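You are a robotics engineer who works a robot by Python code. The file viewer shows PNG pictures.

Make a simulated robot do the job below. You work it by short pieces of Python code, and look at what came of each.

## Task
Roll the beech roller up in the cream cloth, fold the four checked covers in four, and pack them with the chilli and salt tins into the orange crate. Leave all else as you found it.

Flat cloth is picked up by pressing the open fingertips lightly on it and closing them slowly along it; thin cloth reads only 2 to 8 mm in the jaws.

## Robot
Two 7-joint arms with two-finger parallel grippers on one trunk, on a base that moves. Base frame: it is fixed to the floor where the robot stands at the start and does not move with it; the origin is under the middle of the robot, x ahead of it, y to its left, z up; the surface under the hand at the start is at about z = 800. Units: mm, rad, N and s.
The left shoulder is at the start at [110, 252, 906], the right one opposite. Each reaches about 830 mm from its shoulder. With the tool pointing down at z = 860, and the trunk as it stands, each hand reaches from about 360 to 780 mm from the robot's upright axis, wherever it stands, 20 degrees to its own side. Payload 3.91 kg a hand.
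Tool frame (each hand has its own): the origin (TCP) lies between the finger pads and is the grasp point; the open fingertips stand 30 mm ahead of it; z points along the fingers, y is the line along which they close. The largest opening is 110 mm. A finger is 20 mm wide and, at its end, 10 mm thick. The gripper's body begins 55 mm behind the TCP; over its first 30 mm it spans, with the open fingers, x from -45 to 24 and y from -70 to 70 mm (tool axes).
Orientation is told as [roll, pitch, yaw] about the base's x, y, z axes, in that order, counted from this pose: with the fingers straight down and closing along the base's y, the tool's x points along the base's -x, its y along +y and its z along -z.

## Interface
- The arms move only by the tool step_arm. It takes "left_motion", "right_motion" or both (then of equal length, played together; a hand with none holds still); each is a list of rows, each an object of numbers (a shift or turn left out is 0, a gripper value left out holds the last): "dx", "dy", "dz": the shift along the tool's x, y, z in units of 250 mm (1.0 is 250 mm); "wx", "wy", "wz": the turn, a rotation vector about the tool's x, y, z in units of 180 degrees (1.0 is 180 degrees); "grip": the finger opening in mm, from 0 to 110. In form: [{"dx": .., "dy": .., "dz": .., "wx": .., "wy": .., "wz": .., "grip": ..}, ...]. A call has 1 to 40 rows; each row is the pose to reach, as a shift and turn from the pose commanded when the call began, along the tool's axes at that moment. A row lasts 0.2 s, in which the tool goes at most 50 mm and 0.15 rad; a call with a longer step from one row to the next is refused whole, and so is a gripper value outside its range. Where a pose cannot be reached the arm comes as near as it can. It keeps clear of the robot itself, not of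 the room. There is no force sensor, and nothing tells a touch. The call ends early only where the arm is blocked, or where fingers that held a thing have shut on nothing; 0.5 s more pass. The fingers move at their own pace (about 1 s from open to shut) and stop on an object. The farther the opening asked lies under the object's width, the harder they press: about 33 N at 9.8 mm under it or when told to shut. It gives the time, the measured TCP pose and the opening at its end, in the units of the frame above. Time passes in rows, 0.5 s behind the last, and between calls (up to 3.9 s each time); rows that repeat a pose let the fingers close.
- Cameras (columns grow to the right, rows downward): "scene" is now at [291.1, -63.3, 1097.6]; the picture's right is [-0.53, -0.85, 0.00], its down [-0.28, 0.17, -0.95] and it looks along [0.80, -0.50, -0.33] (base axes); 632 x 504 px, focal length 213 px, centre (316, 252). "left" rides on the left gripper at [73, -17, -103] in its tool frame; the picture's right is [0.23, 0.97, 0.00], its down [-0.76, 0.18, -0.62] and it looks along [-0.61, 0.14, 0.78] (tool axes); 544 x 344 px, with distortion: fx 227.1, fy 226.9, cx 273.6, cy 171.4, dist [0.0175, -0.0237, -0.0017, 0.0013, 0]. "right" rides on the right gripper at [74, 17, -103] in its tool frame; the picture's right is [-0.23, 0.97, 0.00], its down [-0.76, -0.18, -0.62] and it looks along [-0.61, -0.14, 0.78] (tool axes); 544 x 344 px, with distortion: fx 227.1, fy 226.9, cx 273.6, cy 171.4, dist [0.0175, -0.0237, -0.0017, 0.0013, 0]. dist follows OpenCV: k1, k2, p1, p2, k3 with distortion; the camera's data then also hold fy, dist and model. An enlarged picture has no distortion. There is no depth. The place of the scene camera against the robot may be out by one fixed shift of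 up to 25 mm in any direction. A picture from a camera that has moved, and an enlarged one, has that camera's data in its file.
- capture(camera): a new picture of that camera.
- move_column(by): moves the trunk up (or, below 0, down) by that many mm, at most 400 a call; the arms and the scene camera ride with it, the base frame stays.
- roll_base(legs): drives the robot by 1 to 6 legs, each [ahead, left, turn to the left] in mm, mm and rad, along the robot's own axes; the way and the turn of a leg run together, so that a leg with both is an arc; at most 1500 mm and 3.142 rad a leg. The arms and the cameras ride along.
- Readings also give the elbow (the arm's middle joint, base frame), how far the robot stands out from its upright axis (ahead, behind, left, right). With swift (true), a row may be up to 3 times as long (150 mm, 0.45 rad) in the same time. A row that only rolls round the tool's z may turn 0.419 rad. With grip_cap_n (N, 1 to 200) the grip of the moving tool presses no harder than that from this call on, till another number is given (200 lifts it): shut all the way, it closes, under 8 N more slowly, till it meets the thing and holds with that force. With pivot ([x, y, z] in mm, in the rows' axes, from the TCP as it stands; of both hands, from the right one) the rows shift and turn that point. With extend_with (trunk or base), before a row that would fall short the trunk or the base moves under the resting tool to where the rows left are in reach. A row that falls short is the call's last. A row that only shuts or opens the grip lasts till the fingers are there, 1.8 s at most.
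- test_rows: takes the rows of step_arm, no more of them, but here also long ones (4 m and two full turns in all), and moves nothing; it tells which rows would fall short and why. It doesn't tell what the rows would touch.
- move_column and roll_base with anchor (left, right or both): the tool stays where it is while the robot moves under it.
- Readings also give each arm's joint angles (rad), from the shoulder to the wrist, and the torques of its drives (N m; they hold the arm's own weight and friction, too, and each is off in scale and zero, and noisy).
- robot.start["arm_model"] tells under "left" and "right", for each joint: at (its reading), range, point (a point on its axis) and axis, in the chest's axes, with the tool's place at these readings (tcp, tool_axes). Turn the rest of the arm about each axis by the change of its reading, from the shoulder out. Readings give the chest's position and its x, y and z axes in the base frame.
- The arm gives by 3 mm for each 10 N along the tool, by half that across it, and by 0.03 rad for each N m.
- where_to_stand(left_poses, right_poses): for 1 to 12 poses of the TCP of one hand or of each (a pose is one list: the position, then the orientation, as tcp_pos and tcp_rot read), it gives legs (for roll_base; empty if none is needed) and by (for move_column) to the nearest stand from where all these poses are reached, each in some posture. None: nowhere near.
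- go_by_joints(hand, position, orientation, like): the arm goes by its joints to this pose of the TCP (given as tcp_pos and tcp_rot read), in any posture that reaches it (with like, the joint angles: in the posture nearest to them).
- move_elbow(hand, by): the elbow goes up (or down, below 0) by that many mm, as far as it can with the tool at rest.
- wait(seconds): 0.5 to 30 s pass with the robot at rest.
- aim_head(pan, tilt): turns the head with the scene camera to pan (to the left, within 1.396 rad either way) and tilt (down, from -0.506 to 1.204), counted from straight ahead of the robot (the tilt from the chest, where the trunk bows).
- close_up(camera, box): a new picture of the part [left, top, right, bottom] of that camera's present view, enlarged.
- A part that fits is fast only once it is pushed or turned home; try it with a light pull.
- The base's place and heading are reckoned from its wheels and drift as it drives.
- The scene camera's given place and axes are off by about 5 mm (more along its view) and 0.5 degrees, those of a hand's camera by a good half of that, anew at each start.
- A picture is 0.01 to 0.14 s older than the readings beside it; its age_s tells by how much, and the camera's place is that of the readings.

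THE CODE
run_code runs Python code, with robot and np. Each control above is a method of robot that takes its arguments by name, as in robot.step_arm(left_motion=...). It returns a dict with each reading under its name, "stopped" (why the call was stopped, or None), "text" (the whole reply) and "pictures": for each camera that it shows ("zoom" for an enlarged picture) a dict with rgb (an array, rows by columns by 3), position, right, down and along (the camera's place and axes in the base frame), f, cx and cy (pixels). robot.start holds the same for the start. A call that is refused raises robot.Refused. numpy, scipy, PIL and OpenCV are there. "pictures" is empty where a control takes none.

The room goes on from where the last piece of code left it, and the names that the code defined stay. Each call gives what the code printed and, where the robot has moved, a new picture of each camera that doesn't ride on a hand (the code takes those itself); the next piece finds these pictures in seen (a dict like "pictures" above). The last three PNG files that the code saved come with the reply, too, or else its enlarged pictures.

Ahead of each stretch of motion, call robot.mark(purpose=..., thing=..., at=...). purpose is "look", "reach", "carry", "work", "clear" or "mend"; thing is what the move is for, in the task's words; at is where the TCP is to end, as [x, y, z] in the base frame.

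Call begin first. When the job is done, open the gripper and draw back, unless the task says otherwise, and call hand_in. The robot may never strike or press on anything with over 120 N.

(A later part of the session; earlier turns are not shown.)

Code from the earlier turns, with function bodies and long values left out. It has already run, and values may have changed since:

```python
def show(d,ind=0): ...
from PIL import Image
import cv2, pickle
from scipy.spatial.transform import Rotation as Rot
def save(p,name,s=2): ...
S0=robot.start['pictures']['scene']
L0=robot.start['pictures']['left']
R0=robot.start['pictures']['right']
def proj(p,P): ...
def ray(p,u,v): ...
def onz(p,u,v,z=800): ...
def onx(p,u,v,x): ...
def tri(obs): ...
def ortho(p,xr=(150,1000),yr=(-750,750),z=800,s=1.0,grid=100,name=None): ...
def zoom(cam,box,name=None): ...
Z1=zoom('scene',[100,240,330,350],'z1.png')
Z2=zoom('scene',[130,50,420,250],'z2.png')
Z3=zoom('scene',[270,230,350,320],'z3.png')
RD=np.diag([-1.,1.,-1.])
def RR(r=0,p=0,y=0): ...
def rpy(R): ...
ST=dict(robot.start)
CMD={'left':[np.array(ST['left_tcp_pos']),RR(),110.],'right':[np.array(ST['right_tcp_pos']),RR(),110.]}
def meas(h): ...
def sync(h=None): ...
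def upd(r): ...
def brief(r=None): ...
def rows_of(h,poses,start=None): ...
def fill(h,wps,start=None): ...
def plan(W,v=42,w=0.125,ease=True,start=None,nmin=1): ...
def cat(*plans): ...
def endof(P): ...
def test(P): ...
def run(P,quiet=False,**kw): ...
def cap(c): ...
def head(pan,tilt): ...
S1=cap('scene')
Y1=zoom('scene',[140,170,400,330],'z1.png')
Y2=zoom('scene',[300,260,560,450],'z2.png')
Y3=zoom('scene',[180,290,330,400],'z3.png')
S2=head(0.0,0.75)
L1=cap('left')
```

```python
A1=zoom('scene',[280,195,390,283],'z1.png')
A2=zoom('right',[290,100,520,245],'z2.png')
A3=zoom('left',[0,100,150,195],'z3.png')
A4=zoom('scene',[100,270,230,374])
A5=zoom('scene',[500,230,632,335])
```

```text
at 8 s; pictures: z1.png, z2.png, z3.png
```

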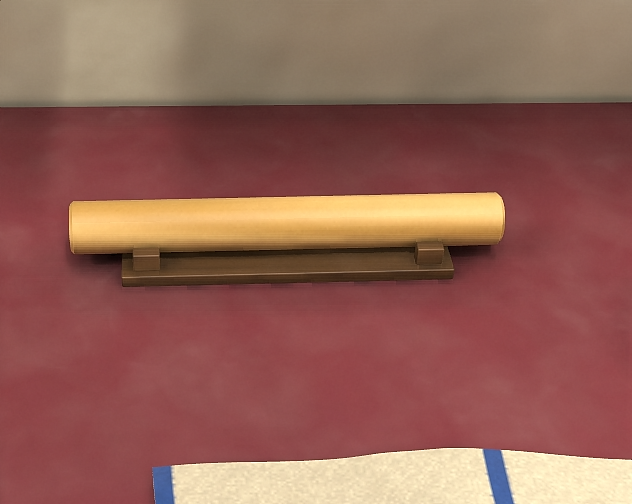

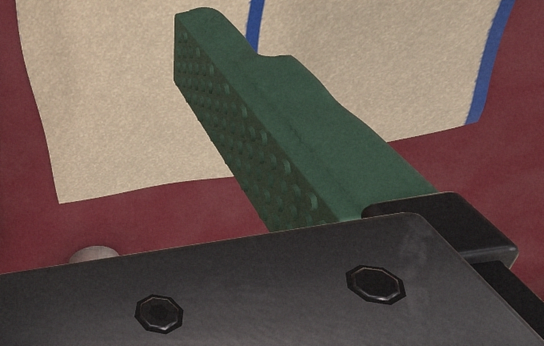

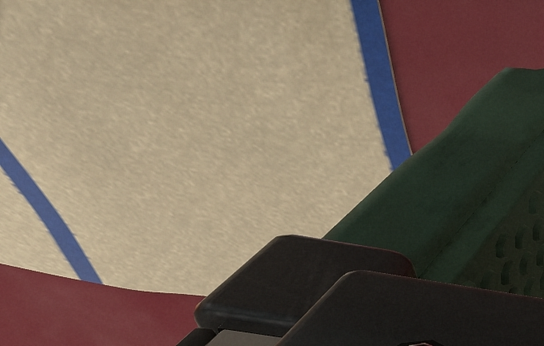

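```python
def tips(h,w=None):
    p,R=meas(h); w=ST[h+'_gripper_width'] if w is None else w; out=[]
    for s in(-1,1):
        out.append([p+R@np.array([x,s*(w/2+y),30]) for x,y in[(-10,0),(10,0),(10,10),(-10,10)]])
    return np.array(out)
def overlay(p,polys,name,col=(255,0,255),s=1):
    im=np.array(Image.fromarray(p['rgb']).resize((p['rgb'].shape[1]*s,p['rgb'].shape[0]*s),Image.LANCZOS))
    for q in polys:
        uv=(proj(p,np.array(q))+0.5)*s-0.5
        if np.isnan(uv).any(): continue
        if len(uv)==1: cv2.circle(im,tuple(int(round(a)) for a in uv[0]),4,col,1)
        else: cv2.polylines(im,[(uv*16).round().astype(np.int32)],True,col,1,cv2.LINE_AA,4)
    Image.fromarray(im).save(name)
overlay(A4,tips('left'),'z1.png',s=2); overlay(A5,tips('right'),'z2.png',s=2); overlay(L1,tips('left'),'z3.png',s=2)
```

```text
at 8 s; pictures: z1.png, z2.png, z3.png
```

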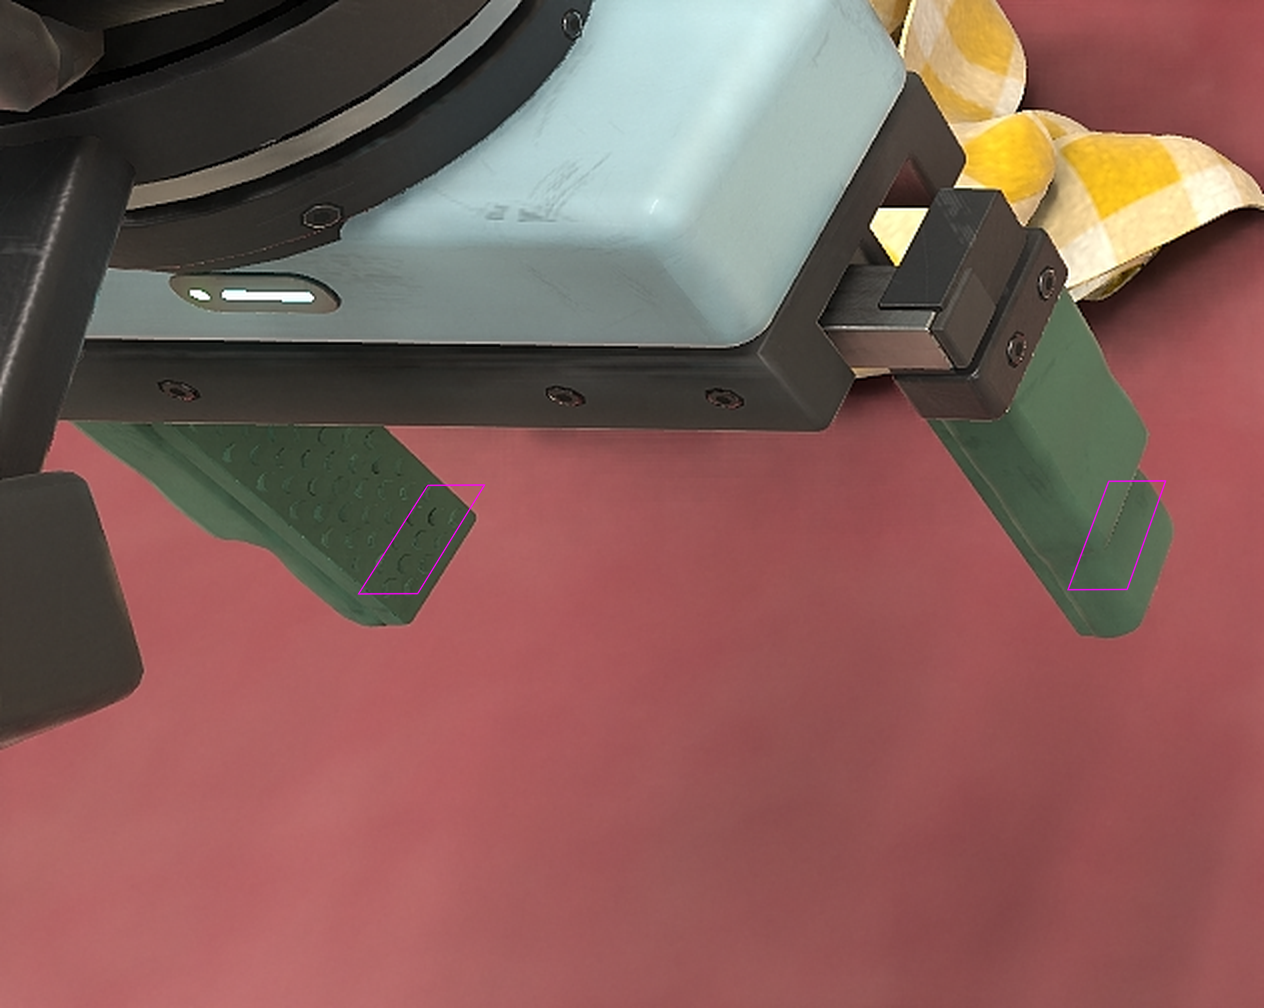

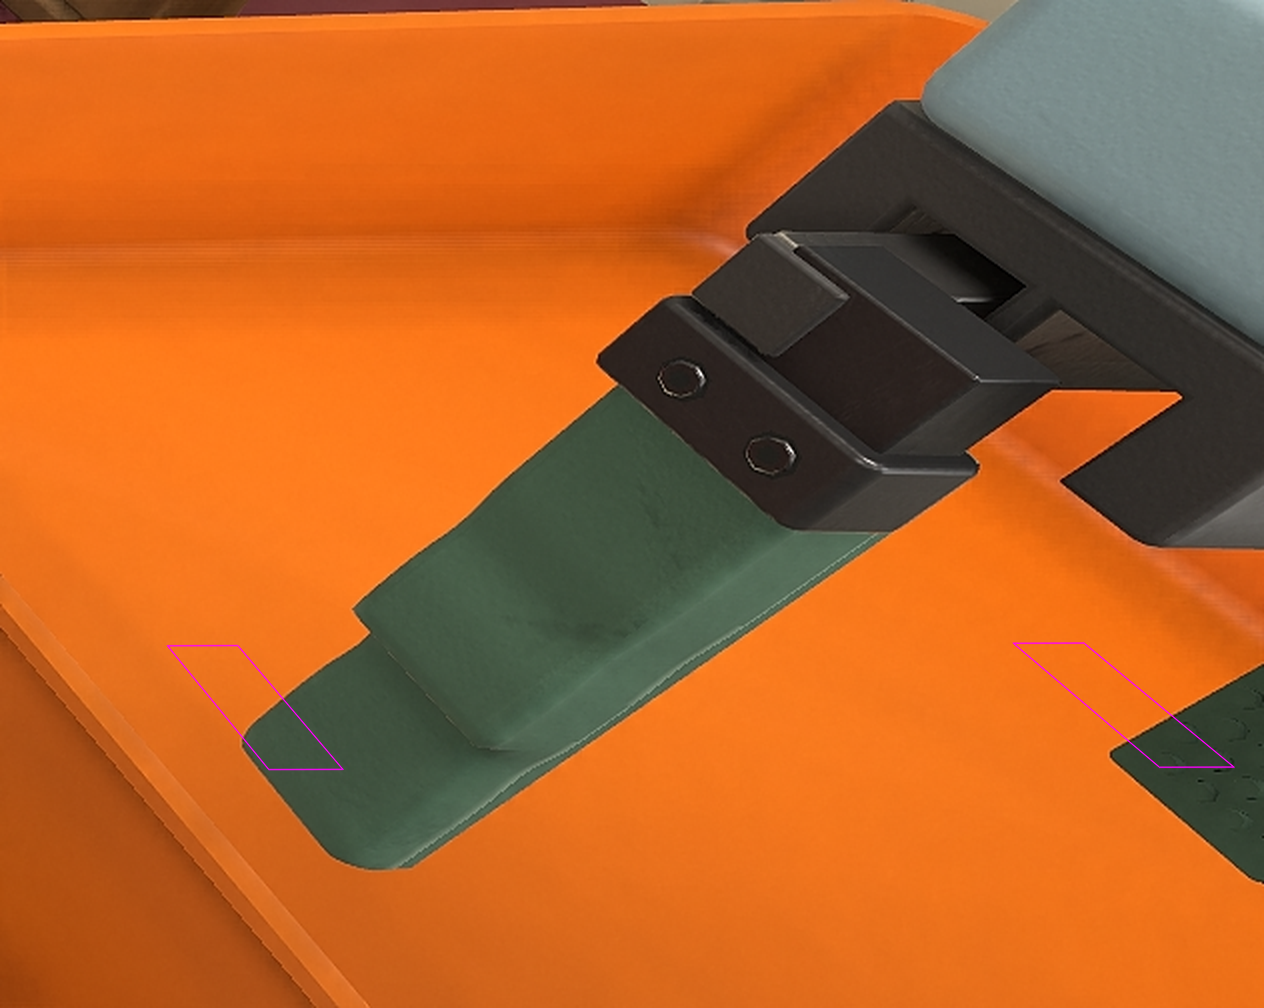

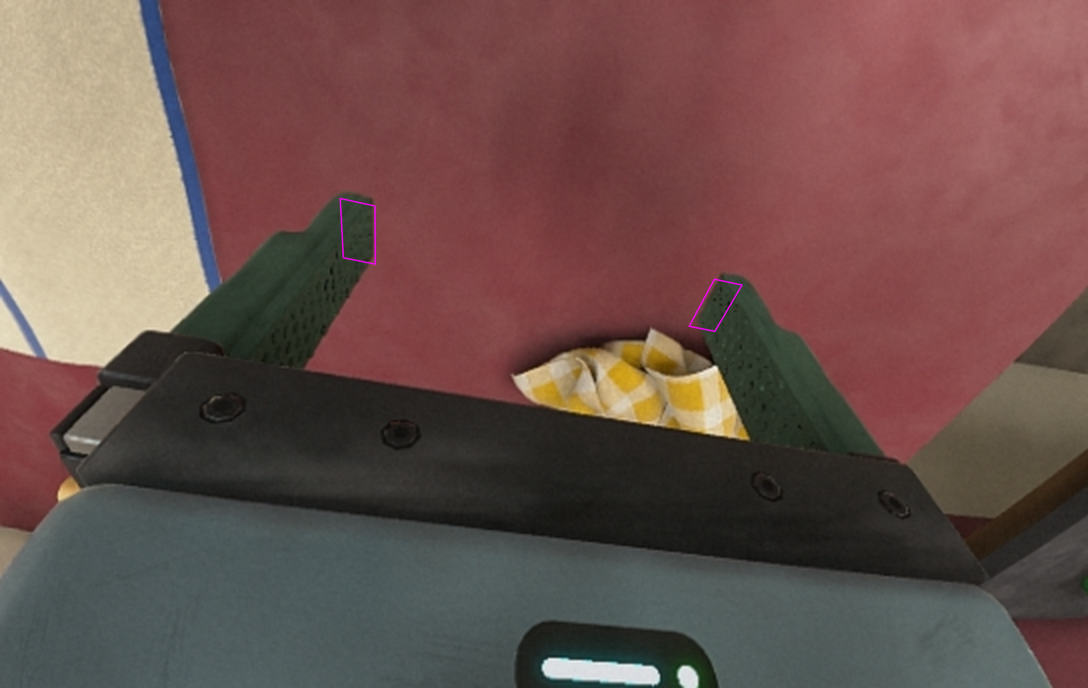

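```python
from scipy.optimize import least_squares
def camR(p): return np.array([p['right'],p['down'],p['along']],float).T
CAL={'scene':np.zeros(9),'left':np.zeros(9),'right':np.zeros(9)}
def corr(p,cam,c=None):
    c=CAL[cam] if c is None else c
    q=dict(p); R=camR(p); q['position']=np.array(p['position'],float)+R@c[:3]+c[6:9]
    R2=R@Rot.from_rotvec(c[3:6]).as_matrix(); q['right'],q['down'],q['along']=R2.T; return q
def tp(pos,rot,x,y): return np.array(pos)+RR(*rot)@np.array([x,y,30])
Lp0=([431.6,20.2,1078.1],[-0.004,-0.005,0.004]); Rp0=([383.6,-340.5,1068.9],[-0.003,-0.003,0.002])
Lp1=(ST['left_tcp_pos'],ST['left_tcp_rot']); Rp1=(ST['right_tcp_pos'],ST['right_tcp_rot'])
h2=lambda u,v:((u+.5)/2-.5,(v+.5)/2-.5)
# (picture, cam, uv, hand, point)
FING=[(A4,'scene',h2(476,518),'left',tp(*Lp1,-10,55)),(A4,'scene',h2(409,624),'left',tp(*Lp1,10,55)),(A4,'scene',h2(1081,634),'left',tp(*Lp1,10,-55)),
(A5,'scene',h2(1110,753),'right',tp(*Rp1,-10,-55)),(A5,'scene',h2(412,866),'right',tp(*Rp1,10,55)),
(Y2,'scene',(308,238),'right',tp(*Rp1,-10,-55)),(Y2,'scene',(333,256),'right',tp(*Rp1,10,-55)),(Z1,'scene',(136,223),'left',tp(*Lp0,10,-55)),
(S0,'scene',(513,231),'right',tp(*Rp0,-10,-55)),(S0,'scene',(531,235),'right',tp(*Rp0,10,-55)),
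(L1,'left',h2(372,200),'left',tp(*Lp1,10,-55)),(L1,'left',h2(372,257),'left',tp(*Lp1,-10,-55)),(L1,'left',h2(722,274),'left',tp(*Lp1,10,55)),(L1,'left',h2(698,320),'left',tp(*Lp1,-10,55)),
(R0,'right',h2(378,286),'right',tp(*Rp0,10,-55)),(R0,'right',h2(402,331),'right',tp(*Rp0,-10,-55)),(R0,'right',h2(731,210),'right',tp(*Rp0,10,55)),(R0,'right',h2(731,266),'right',tp(*Rp0,-10,55))]
PTS={'FR':[(Z3,'scene',(424,454)),(Y3,'scene',(561,343)),(S2,'scene',h2(845,551)),(A2,'right',(59,203)),(L0,'left',h2(153,267))],
'FL':[(Z1,'scene',(124,493)),(A1,'scene',(152,467)),(A2,'right',(478,122)),(L0,'left',h2(517,325))],
'FS':[(Z1,'scene',(436,362)),(Y3,'scene',(324,454)),(A1,'scene',(492,449)),(A3,'left',(92,284))],
'NR':[(S0,'scene',(517,472)),(S2,'scene',h2(985,840))],
'salt':[(Z3,'scene',(267,228)),(Y3,'scene',(470,193)),(S2,'scene',h2(822,473))],
'bBR':[(Z2,'scene',(346,371)),(Y1,'scene',(345,316)),(S2,'scene',h2(844,354))]}
FLAT=['FR','FL','FS','NR']
def bundle():
    names=list(PTS); X0=[tri([(p,*uv) for p,c,uv in PTS[n]])[0] for n in names]
    def un(x): return {'scene':x[:9],'left':x[9:18],'right':x[18:27]},x[27],x[28:].reshape(-1,3)
    def res(x):
        C,zt,X=un(x); r=[]
        r+=list(C['scene']/[3,3,5,.006,.006,.006,12,12,12])
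        for h in('left','right'): r+=list(C[h]/[1.7,1.7,2.5,.004,.004,.004,2.2,2.2,2.2])
        for p,c,uv,h,Pt in FING:
            q=corr(p,c,C[c]); Pt=Pt+C[h][6:9]; dist=np.linalg.norm(Pt-q['position'])
            r+=list((proj(q,Pt)-uv)/(1+p['f']/dist*(1.5 if c=='scene' else .4)))
        for n,Pt in zip(names,X):
            for p,c,uv in PTS[n]:
                q=corr(p,c,C[c]); dist=np.linalg.norm(Pt-q['position']); r+=list((proj(q,Pt)-uv)/(.7+p['f']/dist*1.0))
            if n in FLAT: r.append((Pt[2]-zt)/1.)
        return np.array(r)
    s=least_squares(res,np.r_[np.zeros(27),802,np.ravel(X0)],x_scale='jac'); C,zt,X=un(s.x)
    cov=np.linalg.inv(s.jac.T@s.jac)
    print('rms',np.sqrt(np.mean(s.fun**2)),'zt',zt,'+-',np.sqrt(cov[27,27]))
    for k in C: print(k,C[k][:3],np.rad2deg(C[k][3:6]).round(2).tolist(),C[k][6:]); CAL[k]=C[k].copy()
    for n,Pt in zip(names,X): print(n,Pt)
bundle()
```

```text
rms 0.7080545239334736 zt 802.7129188234672 +- 2.3983340188820663
scene [-4.3  3.7 -1.8] [0.36, 0.03, -0.6] [12.3  1.3  1.1]
left [-0.9  0.9  3.6] [-0.03, -0.12, 0.37] [ 0.5 -1.5  0.7]
right [-1.3 -1.4  5.5] [0.03, 0.07, 0.13] [-0.9  1.4 -0.7]
FR [ 653.3 -312.   803. ]
FL [642.8  34.  802.7]
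FS [ 660.  -143.7  802.3]
NR [ 309.3 -314.8  802.9]
salt [ 744.5 -285.8  878.3]
bBR [ 819.  -291.2 1035.3]
at 8 s; pictures: none, as the robot has not moved
```

```python
def cap(c):
    p=robot.capture(camera=c)['pictures'][c]; q=corr(p,c); q['raw']=p; return q
def zoom(cam,box,name=None):
    p=robot.close_up(camera=cam,box=[int(b) for b in box])['pictures']['zoom']
    if name: Image.fromarray(p['rgb']).save(name)
    q=corr(p,cam); q['raw']=p; return q
cs=lambda p:corr(p,'scene')
def fitcyl(edges,x0):
    # cylinder along ~y: params x,z at y=0, slope dx/dy, radius ; edges = silhouette pixels
    def res(a):
        ax=np.array([a[2],1,0]); ax/=np.linalg.norm(ax); c=np.array([a[0],0,a[1]]); r=[]
        for p,u,v in edges:
            o,d=ray(p,u,v); n=np.cross(d,ax); n/=np.linalg.norm(n); r.append(abs((o-c)@n)-a[3])
        return r
    s=least_squares(res,x0); return s.x,s.fun
a,f=fitcyl([(cs(A1),80,201),(cs(A1),80,254),(cs(A1),495,192),(cs(A1),495,244),(cs(Z1),55,299),(cs(Z1),60,343),(cs(Z1),400,213),(cs(Z1),405,249),(cs(Y3),285,219),(cs(Y3),292,263),(cs(Y3),45,311)],[815,826,-.02,16])
print('roller',a[[0,1,3]],round(a[2],3),f)
print('ends',onz(cs(A1),69,228,a[1]),onz(cs(A1),506,218,a[1]))
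print('cradle',onz(cs(A1),122,286,801),onz(cs(A1),454,278,801),tri([(cs(A1),122,278),(cs(Z1),107,347)]),tri([(cs(A1),146,249),(cs(Z1),127,319)]))
C2=cs(S2)
print('cloth',[onz(C2,*h2(*uv),802) for uv in[(603,853),(730,831),(797,834),(985,840),(612,552),(845,551)]])
print('table edge',[onz(C2,*h2(*uv),801) for uv in[(10,932),(630,909),(1250,884)]])
a,f=fitcyl([(C2,*h2(615,144)),(C2,*h2(615,171)),(C2,*h2(945,148)),(C2,*h2(945,174)),(C2,*h2(285,140)),(C2,*h2(285,168)),(cs(Z2),350,159),(cs(Z2),350,185),(cs(Z2),390,166),(cs(Z2),390,191),(cs(Y1),20,163),(cs(Y1),20,189),(cs(Y1),365,143),(cs(Y1),365,161)],[830,1245,-.02,14])
print('rail',a[[0,1,3]],round(a[2],3),f)
print('crate',[onz(cs(Y2),*uv,900) for uv in[(62,160),(311,359)]],[onz(cs(S0),*uv,900) for uv in[(342,257),(500,323),(559,263),(430,235)]])
print('chilli',tri([(cs(Z3),281,123),(cs(Y3),486,82),(C2,*h2(843,429))]))
```

```text
roller [816.7 826.9  16.3] -0.051 [-0.6 -0.  -0.  -0.8 -0.2 -0.5  0.8  1.2 -0.4  0.2  0.5]
ends [811.3  90.1 826.9] [ 826.1 -176.2  826.9]
cradle [788.4  57.8 801. ] [ 799.3 -144.3  801. ] (array([783.3,  56.7, 812.1]), [0.5, 0.5]) (array([795. ,  43.3, 824.3]), [0.4, 0.4])
cloth [array([298.5,  28.4, 802. ]), array([315.2, -86.2, 802. ]), array([ 313.6, -146.7,  802. ]), array([ 310.9, -315.5,  802. ]), array([647.5,  35.6, 802. ]), array([ 654.7, -312.8,  802. ])]
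table edge [array([245.6, 494.8, 801. ]), array([263. ,   4.1, 801. ]), array([ 283.1, -525.9,  801. ])]
rail [ 823.1 1245.9   11.4] -0.022 [-0.1 -0.2 -0.7 -0.1  0.6 -0.3 -0.2  0.9  1.  -0.1 -0.5  0.6 -0.1 -0.8]
crate [array([ 724.3, -400.4,  900. ]), array([ 383.1, -427.2,  900. ])] [array([ 726.3, -401.8,  900. ]), array([ 384.5, -426.3,  900. ]), array([ 409.2, -860.7,  900. ]), array([ 753.4, -853.7,  900. ])]
chilli (array([ 872.3, -362.3,  878. ]), [0.8, 0.8, 1.3])
at 8 s; pictures: none, as the robot has not moved
```

```python
robot.mark(purpose='look',thing='the room between robot and table',at=[400,230,980])
S3=head(0.0,1.1); save(S3,'s.png'); print(S3['position'])
for poses in ([[815,-43,835,0,-0.5,0]],[[950,-43,900,0,-0.8,0]],[[1000,-43,900,0,-0.8,0]]):
    print(robot.where_to_stand(left_poses=poses)['text'])
```

```text
[ 203.3    5.7 1251.6]
legs: [[225.0, -75.0, 0.0]]
by: 0.0
legs: [[150.0, -75.0, 0.0], [0.0, 0.0, -0.524]]
by: 0.0
legs: [[150.0, -150.0, 0.0], [0.0, 0.0, -0.524]]
by: 0.0
at 9 s; pictures: scene, s.png
```

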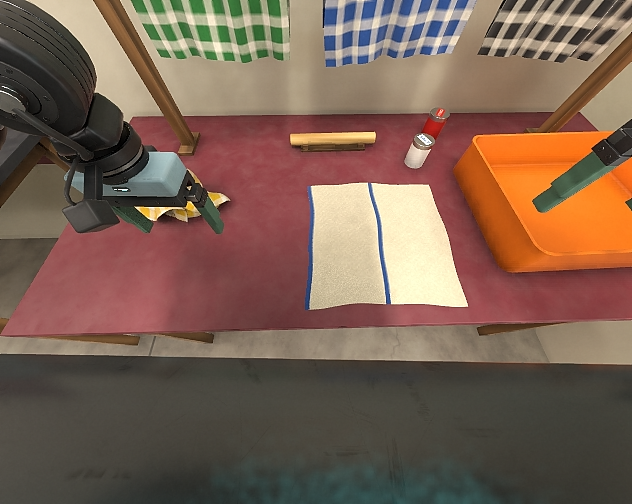

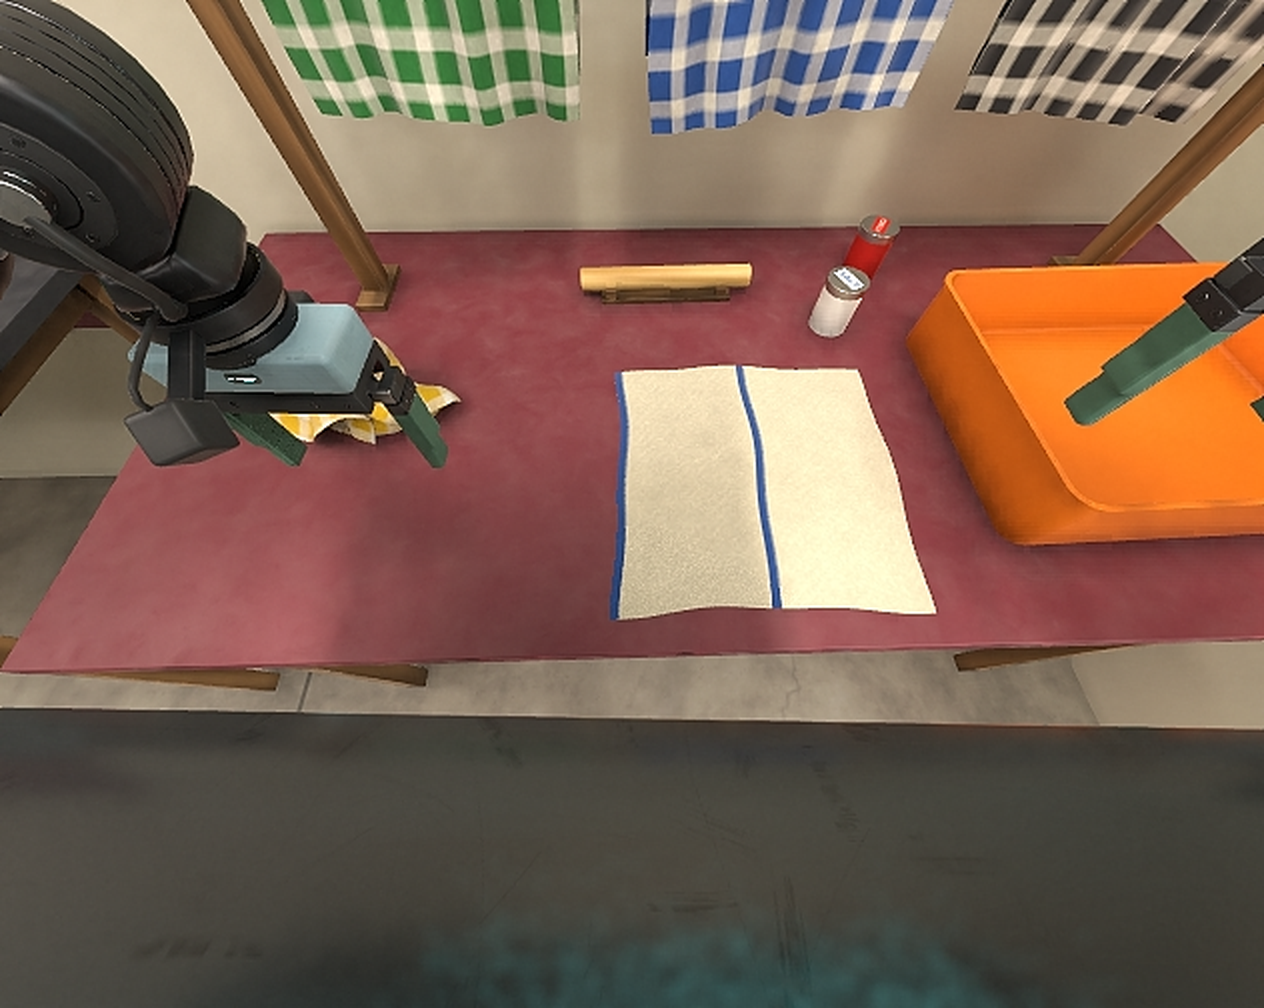

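```python
def Rz(a): return Rot.from_euler('z',a,degrees=True).as_matrix()
def Ry(a): return Rot.from_euler('y',a,degrees=True).as_matrix()
def Rx(a): return Rot.from_euler('x',a,degrees=True).as_matrix()
def O(spin=0,fwd=0,side=0,yaw=0):
    "spin about own axis (as yaw), fingers tilted forward by fwd, to the left by side, then whole thing yawed"
    return Rz(yaw)@Rx(side)@Ry(-fwd)@Rz(spin)@RD
def T(tip,R,g=None,back=0): return (np.array(tip,float)-R[:,2]*(30+back),R,g)
def shifted(W,b): return {h:[((None if w[0] is None else np.array(w[0])-np.r_[b,0]),)+tuple(w[1:]) for w in W[h]] for h in W}
print('legs',[onz(S3,*h2(*uv),0) for uv in[(427,683),(958,668),(278,688),(1098,722)]])
b=[70,-150]
for spin in(90,-90):
    Rg=O(spin,23,0,3); c=np.array([819,-43,827.])
    W={'left':[T(c,Rg,55,70),T(c,Rg,48,-6),T(c+[-30,0,50],Rg,30),T([430,-143,900],O(spin),30),T([430,-143,813],O(spin),30),T([430,-143,870],O(spin),50),T([322,-40,850],O(spin),50),T([322,-40,800],O(spin),50)]}
    test(plan(shifted(W,b)))
W={'left':[T([322,-40,850],O(90),50),T([322,-40,800],O(90),50),T([400,-40,900],O(90),50),T([480,-40,820],O(90),50)],'right':[T([322,-245,850],O(90),50),T([322,-245,800],O(90),50),T([400,-245,900],O(90),50),T([480,-245,820],O(90),50)]}
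test(plan(shifted(W,b)));
```

```text
legs [array([296.3, 558.4,   0. ]), array([ 350.8, -902.4,    0. ]), array([279.5, 956.6,   0. ]), array([  220.8, -1226.9,     0. ])]
43 rows: left hand would fall short: row 38, 39 (row 38: joint 4 at its end (1 is at the shoulder); short by 20.0 mm and 0.0 rad; another posture of the arm reaches the last pose; with extend_with the robot looks for a place from which the rows are in reach)
42 rows: left hand would fall short: row 11, 12, 13, 14, 15, 16, 17, 18, 19, 20, 21, 22, 23, 24, 25, 26, 27, 38, 39 (row 11: joint 7 at its end (1 is at the shoulder); short by 34.0 mm and 0.175 rad; another posture of the arm reaches the last pose; with extend_with the robot looks for a place from which the rows are in reach)
24 rows: left hand would fall short: row 8, 9, 10, 11, 12, 13, 14, 15, 16, 17 (row 8: joint 4 at its end (1 is at the shoulder); short by 14.0 mm and 0.087 rad; another posture of the arm reaches the last pose; with extend_with the robot looks for a place from which the rows are in reach)
right hand would fall short: row 8, 9, 10, 11, 12, 13, 14, 15, 16, 17, 18, 19, 20, 21, 22, 23, 24 (row 8: joint 4 at its end (1 is at the shoulder); short by 18.0 mm and 0.087 rad; another posture of the arm reaches the last pose; with extend_with the robot looks for a place from which the rows are in reach)
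at 9 s; pictures: scene
```

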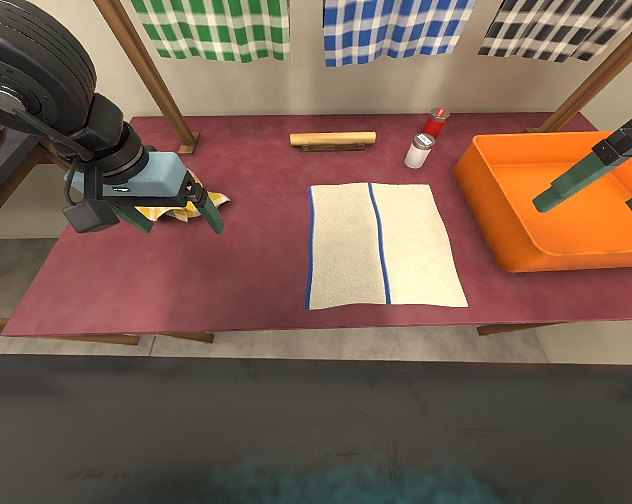

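```python
b=[80,-170]
Rg=O(90,23,0,3); c=np.array([819,-43,827.])
W={'left':[T(c,Rg,55,70),T(c,Rg,48,-6),T(c+[-30,0,50],Rg,30),T([478,-85,880],O(0),30),T([478,-85,813],O(0),30),T([478,-85,870],O(0),50),T([570,25,850],O(0),50),T([570,25,800],O(0),50)]}
test(plan(shifted(W,b)))
W={'left':[T([575,25,850],O(0),50),T([575,25,800],O(0),50),T([575,-50,900],O(0),50),T([575,-130,820],O(0),50),T([575,-340,840],O(0),50)],
'right':[T([385,25,850],O(0),50),T([385,25,800],O(0),50),T([385,-50,900],O(0),50),T([385,-130,820],O(0),50),T([385,-340,840],O(0),50)]}
test(plan(shifted(W,b)));
```

```text
46 rows: every row is in reach
39 rows: left hand would fall short: row 38, 39 (row 38: the arm would meet the robot's body; short by 5.0 mm and 0.0 rad; no clear posture reaches the last pose from here; it does with the base 100.0 mm ahead and 0.0 to the left; it does with the tool turned by [-0.262, 0.0, 0.0] rad about the base axes; with extend_with the robot looks for a place from which the rows are in reach)
right hand would fall short: row 6, 7, 8, 9, 10, 11, 12, 13, 14, 15, 16, 17, 18, 19, 20, 21, 22, 23, 24, 25, 26, 27, 28, 29, 30, 31, 32, 33, 34, 35, 36 (row 6: joint 2 at its end (1 is at the shoulder); short by 8.0 mm and 0.0 rad; another posture of the arm reaches the last pose; with extend_with the robot looks for a place from which the rows are in reach)
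at 9 s; pictures: scene
```

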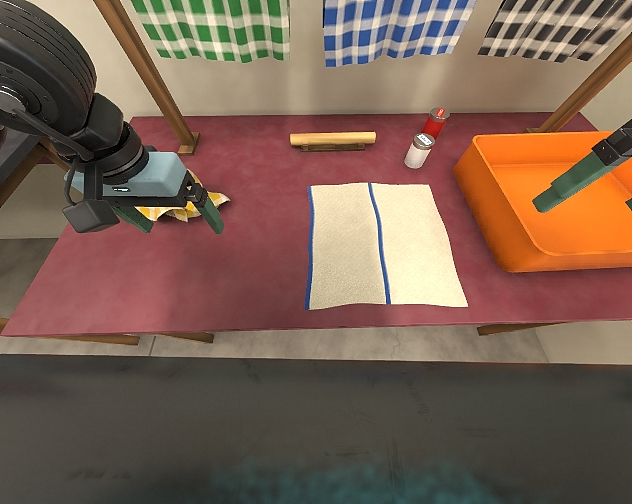

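```python
AM=robot.start['arm_model']
def chest():
    return np.array(ST['chest position'],float),np.array(ST['chest axes'],float).T
def fk(h,q,ch=None,pts=False):
    m=AM[h]; R=np.eye(3); t=np.zeros(3); Pn=[]; Ax=[]
    for i in range(7):
        a=np.array(m['axis'][i]); a/=np.linalg.norm(a); p=np.array(m['point'][i])
        Pn.append(R@p+t); Ax.append(R@a)
        Ri=Rot.from_rotvec(a*(q[i]-m['at'][i])).as_matrix()
        t=t+R@(p-Ri@p); R=R@Ri
    cp,cR=ch or chest()
    pos=cp+cR@(R@np.array(m['tcp'])+t); Rt=cR@R@np.array(m['tool_axes']).T
    if pts: return pos,Rt,np.array([cp+cR@p for p in Pn]),np.array([cR@a for a in Ax])
    return pos,Rt
for h in('left','right'):
    p,R,Pn,Ax=fk(h,ST[h+'_joint angles'],pts=True); print(h,p-meas(h)[0],np.rad2deg(rpy(R)),Pn[[1,3,5]])
LIM=np.array(AM['left']['range'])
def ik(h,p,R,q0,ch=None,wc=0.0,it=60):
    q=np.array(q0,float); mid=LIM.mean(1); half=(LIM[:,1]-LIM[:,0])/2
    for k in range(it):
        pp,Rr,Pn,Ax=fk(h,q,ch,True)
        e=np.r_[(p-pp)/300,Rot.from_matrix(R@Rr.T).as_rotvec()]
        J=np.vstack([np.cross(Ax,pp-Pn).T/300,Ax.T])
        Ji=J.T@np.linalg.inv(J@J.T+1e-4*np.eye(6))
        dq=Ji@e
        if wc and k<it-8: dq+=(np.eye(7)-Ji@J)@(-wc*((q-mid)/half)**5)
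        n=np.abs(dq).max()
        if n>0.3: dq*=0.3/n
        q=np.clip(q+dq,LIM[:,0]+.02,LIM[:,1]-.02)
        if not wc and np.abs(e).max()<1e-4: break
    pp,Rr,Pn,Ax=fk(h,q,ch,True)
    return q,np.linalg.norm(p-pp)+300*Rot.from_matrix(R@Rr.T).magnitude(),Pn[3]
def chest_at(bx,by,yaw=0):
    cp,cR=chest(); x,y,a=ST['robot x, y, heading']; Rr=Rz(np.rad2deg(yaw-a))
    return np.r_[bx,by,0]+Rr@(cp-np.r_[x,y,0]),Rr@cR
def sols(h,p,R,ch=None,n=40):
    rng=np.random.default_rng(0); out=[]
    for i in range(n):
        q,e,el=ik(h,p,R,rng.uniform(LIM[:,0],LIM[:,1]),ch,wc=0.4,it=70)
        if e<2 and not any(np.abs(q-o[0]).max()<0.5 for o in out): out.append((q,el))
    for q,el in out: print('  ',q.round(2).tolist(),el)
    return out
ch=chest_at(80,-170)
for nm,w in{'near pinch':T([385,25,850],O(0)),'standby':T([420,-330,930],O(0)),'roll':T([478,-200,840],O(90)),'rail':T([825,-270,1257],O(0,55))}.items():
    print(nm); sols('right',w[0],w[1],ch,20)
```

```text
left [ 0.   0.1 -0.1] [-0.2 -0.3  0.3] [[  66.6  252.1 1123.8]
 [ 271.2  511.7 1172.7]
 [ 398.   230.3 1170. ]]
right [-0.1 -0.1 -0.2] [-0.5 -0.2  0. ] [[  66.6 -251.9 1123.8]
 [ 138.2 -519.1 1311.2]
 [ 383.  -338.6 1258.7]]
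near pinch
   [2.02, -0.36, -1.71, 1.52, -1.6, 1.45, -1.26] [ 448.9 -274.4 1109.2]
   [1.96, -0.35, -1.66, 1.52, 1.49, -1.5, 1.88] [ 448.4 -276.1 1092.8]
standby
   [-0.52, 2.42, 1.08, 2.4, -1.36, 1.2, -1.6] [ 382.3 -618.1 1254.2]
   [2.19, 0.8, -1.61, 2.4, -1.47, 1.54, -1.54] [ 398.1 -637.8 1157.1]
   [-0.54, 2.42, 1.09, 2.4, 1.78, -1.22, 1.54] [ 383.  -619.2 1251.2]
   [2.18, 0.8, -1.6, 2.4, 1.67, -1.55, 1.6] [ 398.5 -637.8 1153.9]
roll
   [2.0, 0.35, -1.7, 1.98, 1.45, -1.45, 0.07] [ 469.6 -505.9 1099.7]
rail
   [2.52, 0.26, -1.53, 1.08, -1.97, 1.27, -2.27] [ 442.5 -474.5 1271.3]
at 9 s; pictures: none, as the robot has not moved
```

```python
def drive(ahead,left,turn=0,**kw):
    old=np.array(ST['robot x, y, heading']); r=robot.roll_base(legs=[[float(ahead),float(left),float(turn)]],**kw); upd(r)
    new=np.array(ST['robot x, y, heading']); Rr=Rz(np.rad2deg(new[2]-old[2]))
    if not kw.get('anchor'):
        for h in CMD:
            CMD[h][0]=np.r_[new[:2],0]+Rr@(CMD[h][0]-np.r_[old[:2],0]); CMD[h][1]=Rr@CMD[h][1]
    brief(r); return r
Rg=O(90,23,0,3); c=np.array([819,-43,827.])
robot.mark(purpose='reach',thing='beech roller',at=T(c,Rg,48,-6)[0].tolist())
drive(92,-117)
P=plan({'left':[T([640,30,915],O(65,16,0,2),70),T(c,Rg,55,65)]}); test(P); run(P)
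B1=cap('scene'); B2=cap('left'); save(B2,'l.png')
def cyl(c0,c1,r,n=12):
    c0=np.array(c0,float);c1=np.array(c1,float); a=(c1-c0)/np.linalg.norm(c1-c0); u=np.cross(a,[0,0,1]);u/=np.linalg.norm(u); v=np.cross(a,u)
    t=np.linspace(0,2*np.pi,24,endpoint=False)[:,None]
    return [c0+(c1-c0)*s+r*(np.cos(t)*u+np.sin(t)*v) for s in np.linspace(0,1,n)]
RC=cyl([811.3,90.1,826.9],[826.1,-176.2,826.9],16.3,7)
overlay(B2,RC+list(tips('left')),'l.png',s=2); overlay(B1,RC+list(tips('left')),'s.png',s=2)
```

```text
left [491.3 110.  980.3] [-0.3 -0.3  0.2] w 110.0 err [-4.1 -3.   0.3] 0.009 q [2.311, 0.979, -1.702, 2.232, -1.415, 1.541, -1.894] el [363.8, 392.8, 1173.1]
right [ 474.1 -459.6 1068.9] [-0.4 -0.3 -0.2] w 110.0 err [-3.7 -2.3  0.9] 0.009 q [0.26, 2.175, 0.4, 2.162, 2.122, -1.351, 0.721] el [227.0, -637.8, 1311.2]
t 11.2 base [93.1, -119.4, -0.0] chest [140.1, -118.4, 1133.4] [0.8836, -0.0026, -0.4682] trunk [-388.0, 126.0] head [0.002, 1.101]
15 rows: every row is in reach
TEXT ["left joints allow a turn about the tool's z of: [2.443, -3.665]"]
left [778.3 -46.9 916.6] [-23.3   0.4  93.3] w 53.8 err [-3.6 -2.   2.2] 0.010 q [2.066, 0.204, -1.698, 1.108, -1.854, 1.236, -0.531] el [491.0, 171.0, 1123.0]
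right [ 474.  -459.4 1069.3] [-0.4 -0.3 -0.2] w 110.0 err [-3.8 -2.1  1.3] 0.009 q [0.262, 2.175, 0.4, 2.162, 2.122, -1.351, 0.721] el [227.0, -637.8, 1311.2]
t 14.9 base [93.2, -119.6, -0.0] chest [140.0, -118.2, 1133.1] [0.8835, -0.0027, -0.4684] trunk [-388.0, 126.0] head [0.002, 1.101]
at 15 s; pictures: scene, l.png, s.png
```

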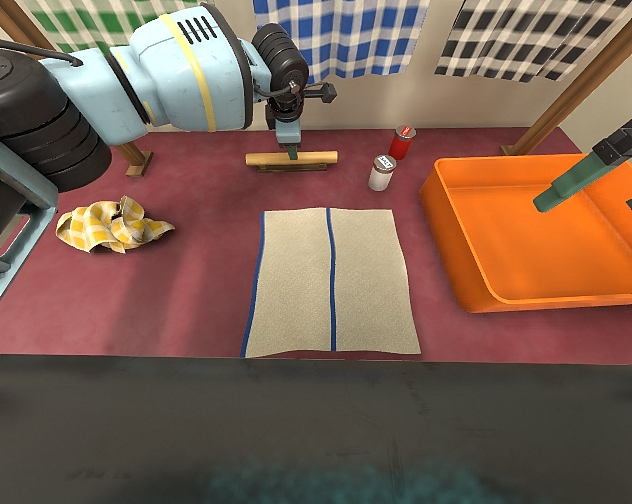

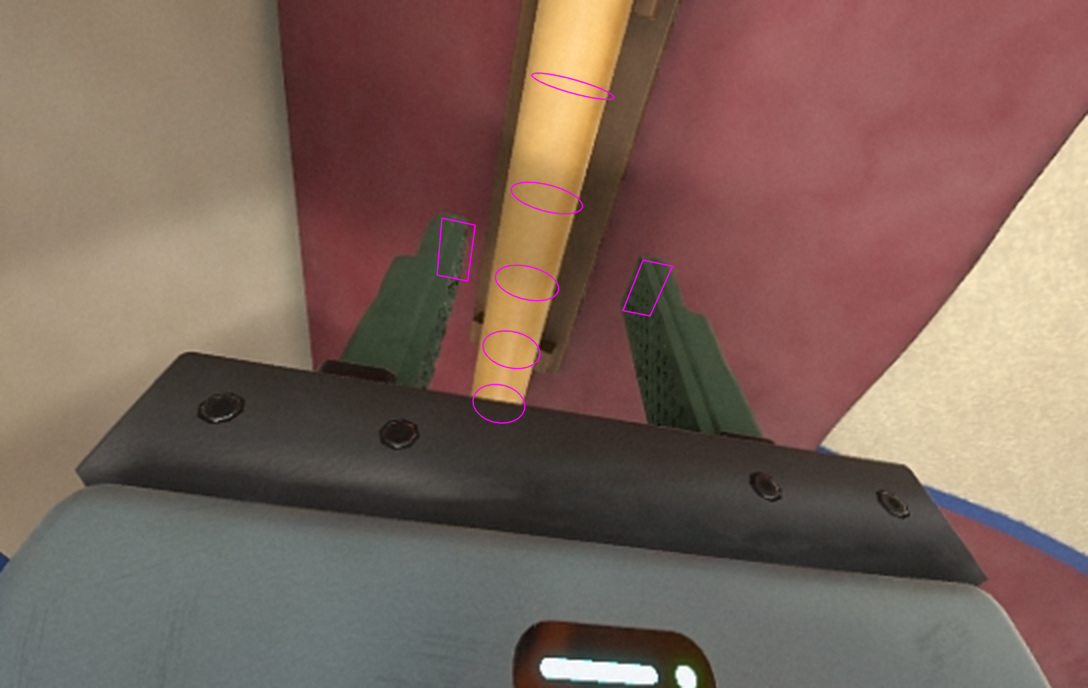

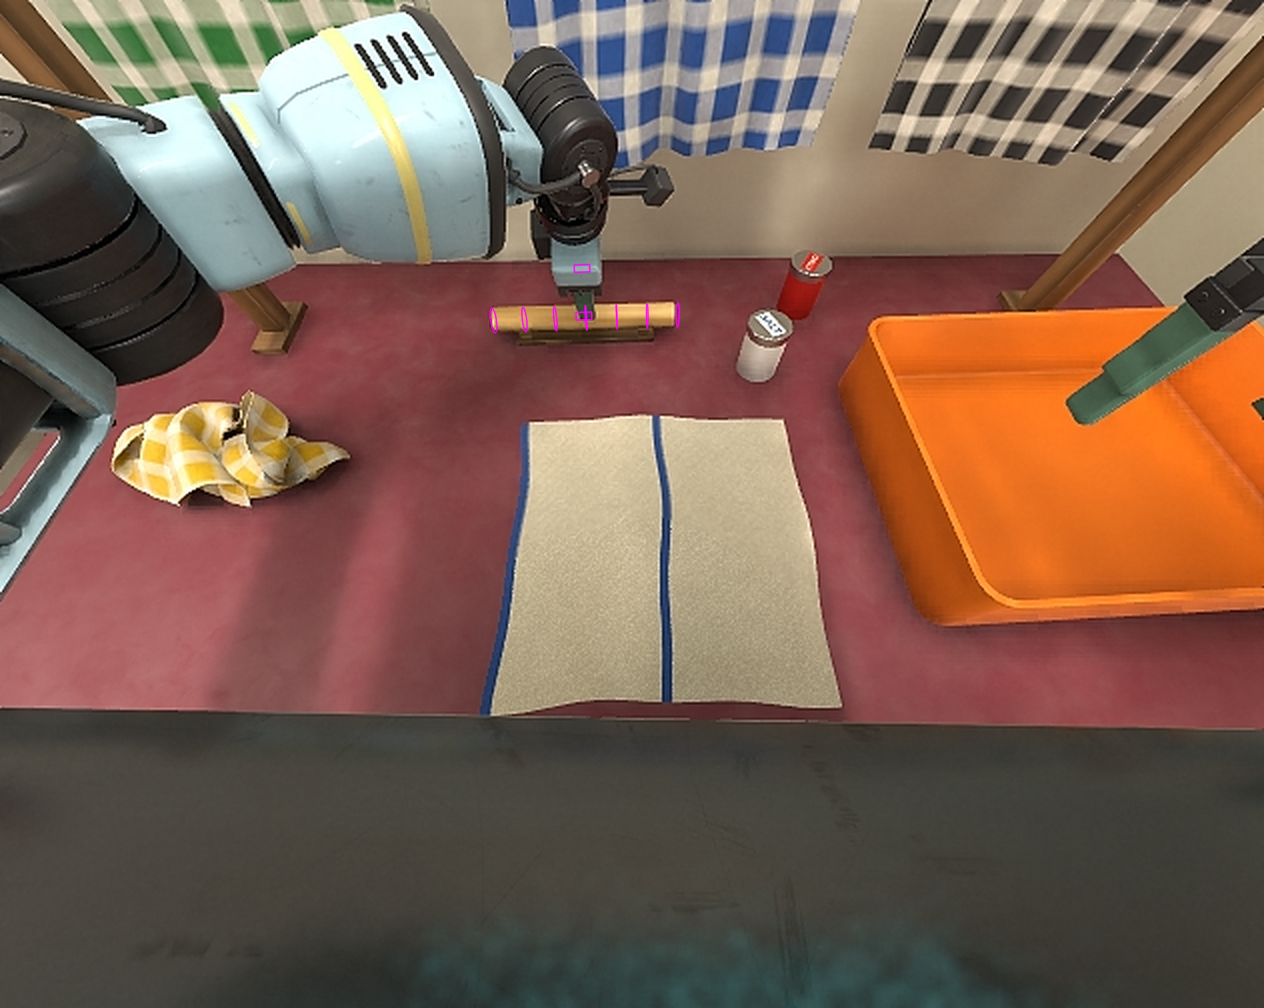

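```python
for h in CMD: CMD[h][0]=CMD[h][0]+[-3.7,-2.2,0]
def drive(ahead,left,turn=0,**kw):
    c0,R0_=chest(); r=robot.roll_base(legs=[[float(ahead),float(left),float(turn)]],**kw); upd(r); c1,R1_=chest()
    if not kw.get('anchor'):
        Rr=Rz(np.rad2deg(np.arctan2(-R1_[0,1],R1_[1,1])-np.arctan2(-R0_[0,1],R0_[1,1])))
        for h in CMD:
            CMD[h][0]=np.r_[c1[:2],0]+Rr@(CMD[h][0]-np.r_[c0[:2],0]); CMD[h][1]=Rr@CMD[h][1]
    brief(r); return r
YC0=zoom('scene',[45,170,185,281],'z1.png')
a,f=fitcyl([(B2,*h2(*uv)) for uv in[(532,5),(630,3),(503,200),(579,203),(473,395),(527,400)]]+[(cs(A1),80,201),(cs(A1),80,254),(cs(A1),495,192),(cs(A1),495,244)],[815,826,-.05,16])
print(a[[0,1,3]],round(a[2],3),f)
c=np.array([a[0]+a[2]*-43,-43,a[1]]); print(c)
```

```text
[818.8 824.8  16.5] -0.068 [ 1.3 -0.5  0.4  0.5 -0.6  1.   0.4 -1.4 -1.6  0.5]
[821.7 -43.  824.8]
at 15 s; pictures: z1.png
```

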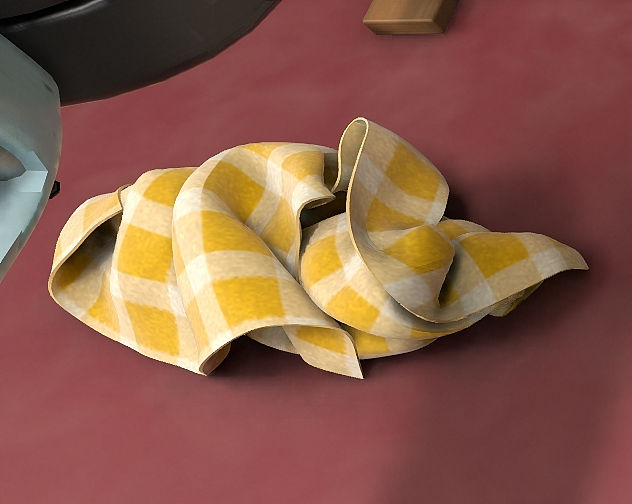

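```python
def grip(n=1,**g):
    return {h:[(CMD[h][0],CMD[h][1],g[h])]*n for h in g}
def hold(P,n=1,**g):
    "append n rows at the end pose, optionally with new grips"
    return {h:P[h]+[(P[h][-1][0],P[h][-1][1],g.get(h,P[h][-1][2]))]*n for h in P}
def seq(*steps):
    "steps: (W,kw) plans chained, or ('g',{hand:opening},n)"
    P=None
    for s in steps:
        st=endof(P) if P else CMD
        if s[0]=='g':
            Q={h:[(st[h][0],st[h][1],s[1][h])]*(s[2] if len(s)>2 else 1) for h in s[1]}
        else: Q=plan(s[0],start=st,**(s[1] if len(s)>1 else {}))
        P=Q if P is None else cat(P,Q)
    return P
c=np.array([820.5,-43,825.5]); Rg=O(90,23,0,3.4)
run(seq(({'left':[T(c,Rg,52,15),T(c,Rg,48,-7)]},dict(v=[25,12])),('g',{'left':15},2)))
robot.mark(purpose='carry',thing='beech roller',at=[478,-85,843])
tip=c+7*Rg[:,2]
run(plan({'left':[T(tip+[-3,0,17],Rg),T(tip+[-45,0,50],Rg)]},v=[12,25]))
B2=cap('left'); save(B2,'l.png')
```

```text
TEXT ["left joints allow a turn about the tool's z of: [2.269, -3.84]"]
left [811.6 -43.2 853.1] [-23.7   0.2  93.8] w 31.0 err [0.1 0.3 6.4] 0.015 q [1.946, 0.08, -1.71, 0.796, -1.868, 1.107, -0.677] el [490.2, 130.1, 1082.1]
right [ 472.9 -459.3 1069.2] [-0.4 -0.3 -0.2] w 110.0 err [-1.2  0.2  1.2] 0.009 q [0.262, 2.175, 0.4, 2.162, 2.122, -1.351, 0.721] el [227.0, -637.8, 1311.2]
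t 16.7 base [93.2, -119.6, -0.0] chest [139.0, -118.1, 1132.8] [0.884, -0.0027, -0.4675] trunk [-388.0, 126.0] head [0.002, 1.101]
TEXT ["left joints allow a turn about the tool's z of: [2.443, -3.84]"]
left [766.8 -43.  899. ] [-23.2   0.3  93.7] w 31.0 err [0.3 0.5 2.3] 0.008 q [2.058, 0.236, -1.737, 1.18, -1.869, 1.211, -0.468] el [489.1, 182.0, 1119.1]
right [ 474.  -459.4 1069.1] [-0.4 -0.3 -0.2] w 110.0 err [-0.1  0.1  1.1] 0.009 q [0.262, 2.173, 0.4, 2.162, 2.122, -1.351, 0.721] el [227.0, -637.8, 1311.2]
t 18.2 base [93.3, -119.6, -0.0] chest [140.3, -118.1, 1133.1] [0.8834, -0.0027, -0.4686] trunk [-388.0, 126.0] head [0.002, 1.101]
at 18 s; pictures: scene, l.png
```

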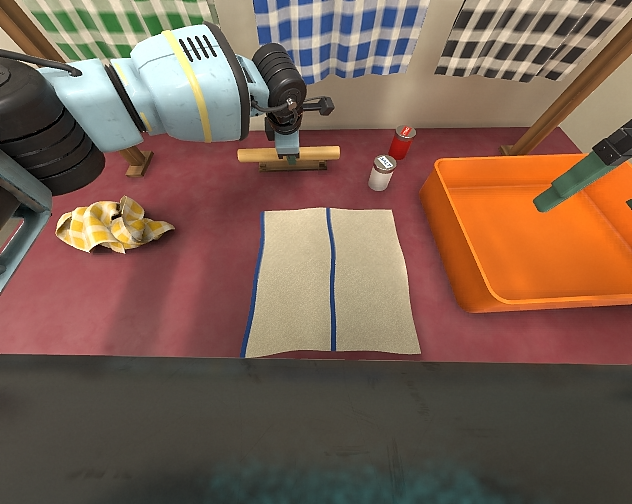

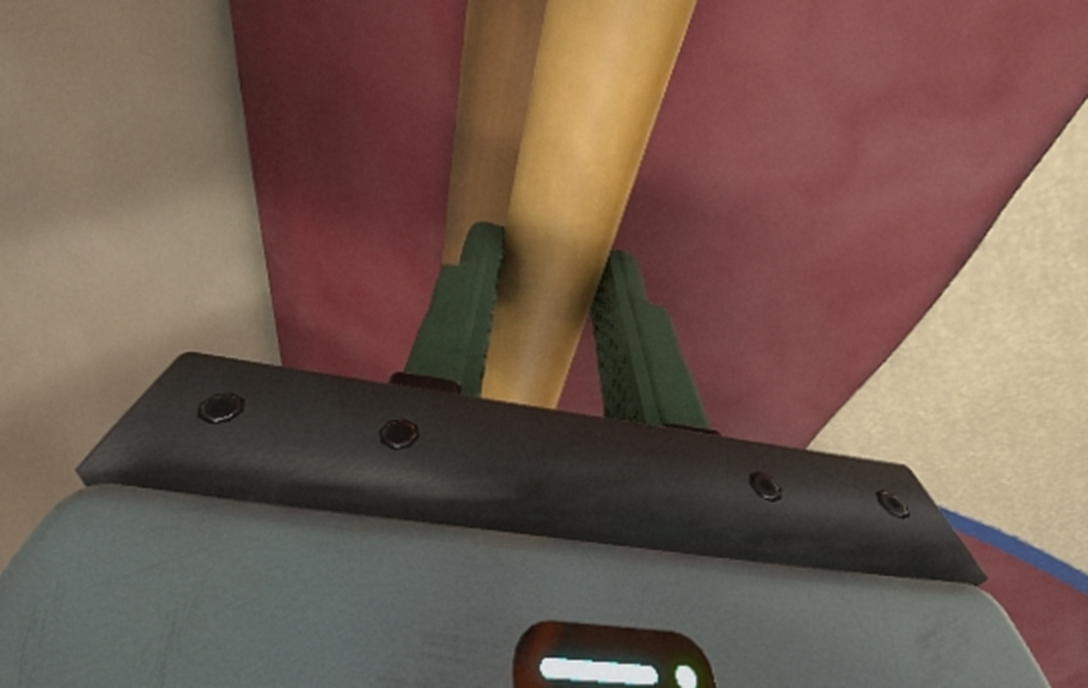

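```python
def trim(*hs):
    for h in hs or ('left','right'): CMD[h][0]=meas(h)[0].copy()
trim()
B1=cap('scene'); B3=zoom('scene',[225,130,355,180],'z1.png')
p,R=meas('left')
def res(a):
    c=p+R@np.array([0,a[0],a[1]]); ax=R@np.array([1,0,a[2]]); ax/=np.linalg.norm(ax); r=[]
    for uv in[(546,3),(695,3),(483,395),(557,405),(514,185),(637,180)]:
        o,d=ray(B2,*h2(*uv)); n=np.cross(d,ax); n/=np.linalg.norm(n); r.append(abs((o-c)@n)-16.3)
    return r
s=least_squares(res,[0,25,0]); print(s.x.round(3).tolist(),s.fun)
ortho(B1,xr=(270,720),yr=(-400,120),z=802,s=2,grid=50,name='o1.png');
```

```text
[-0.282, 31.907, 0.012] [ 1.1 -0.3 -2.  -0.4  0.8  0.4]
at 18 s; pictures: z1.png, o1.png
```

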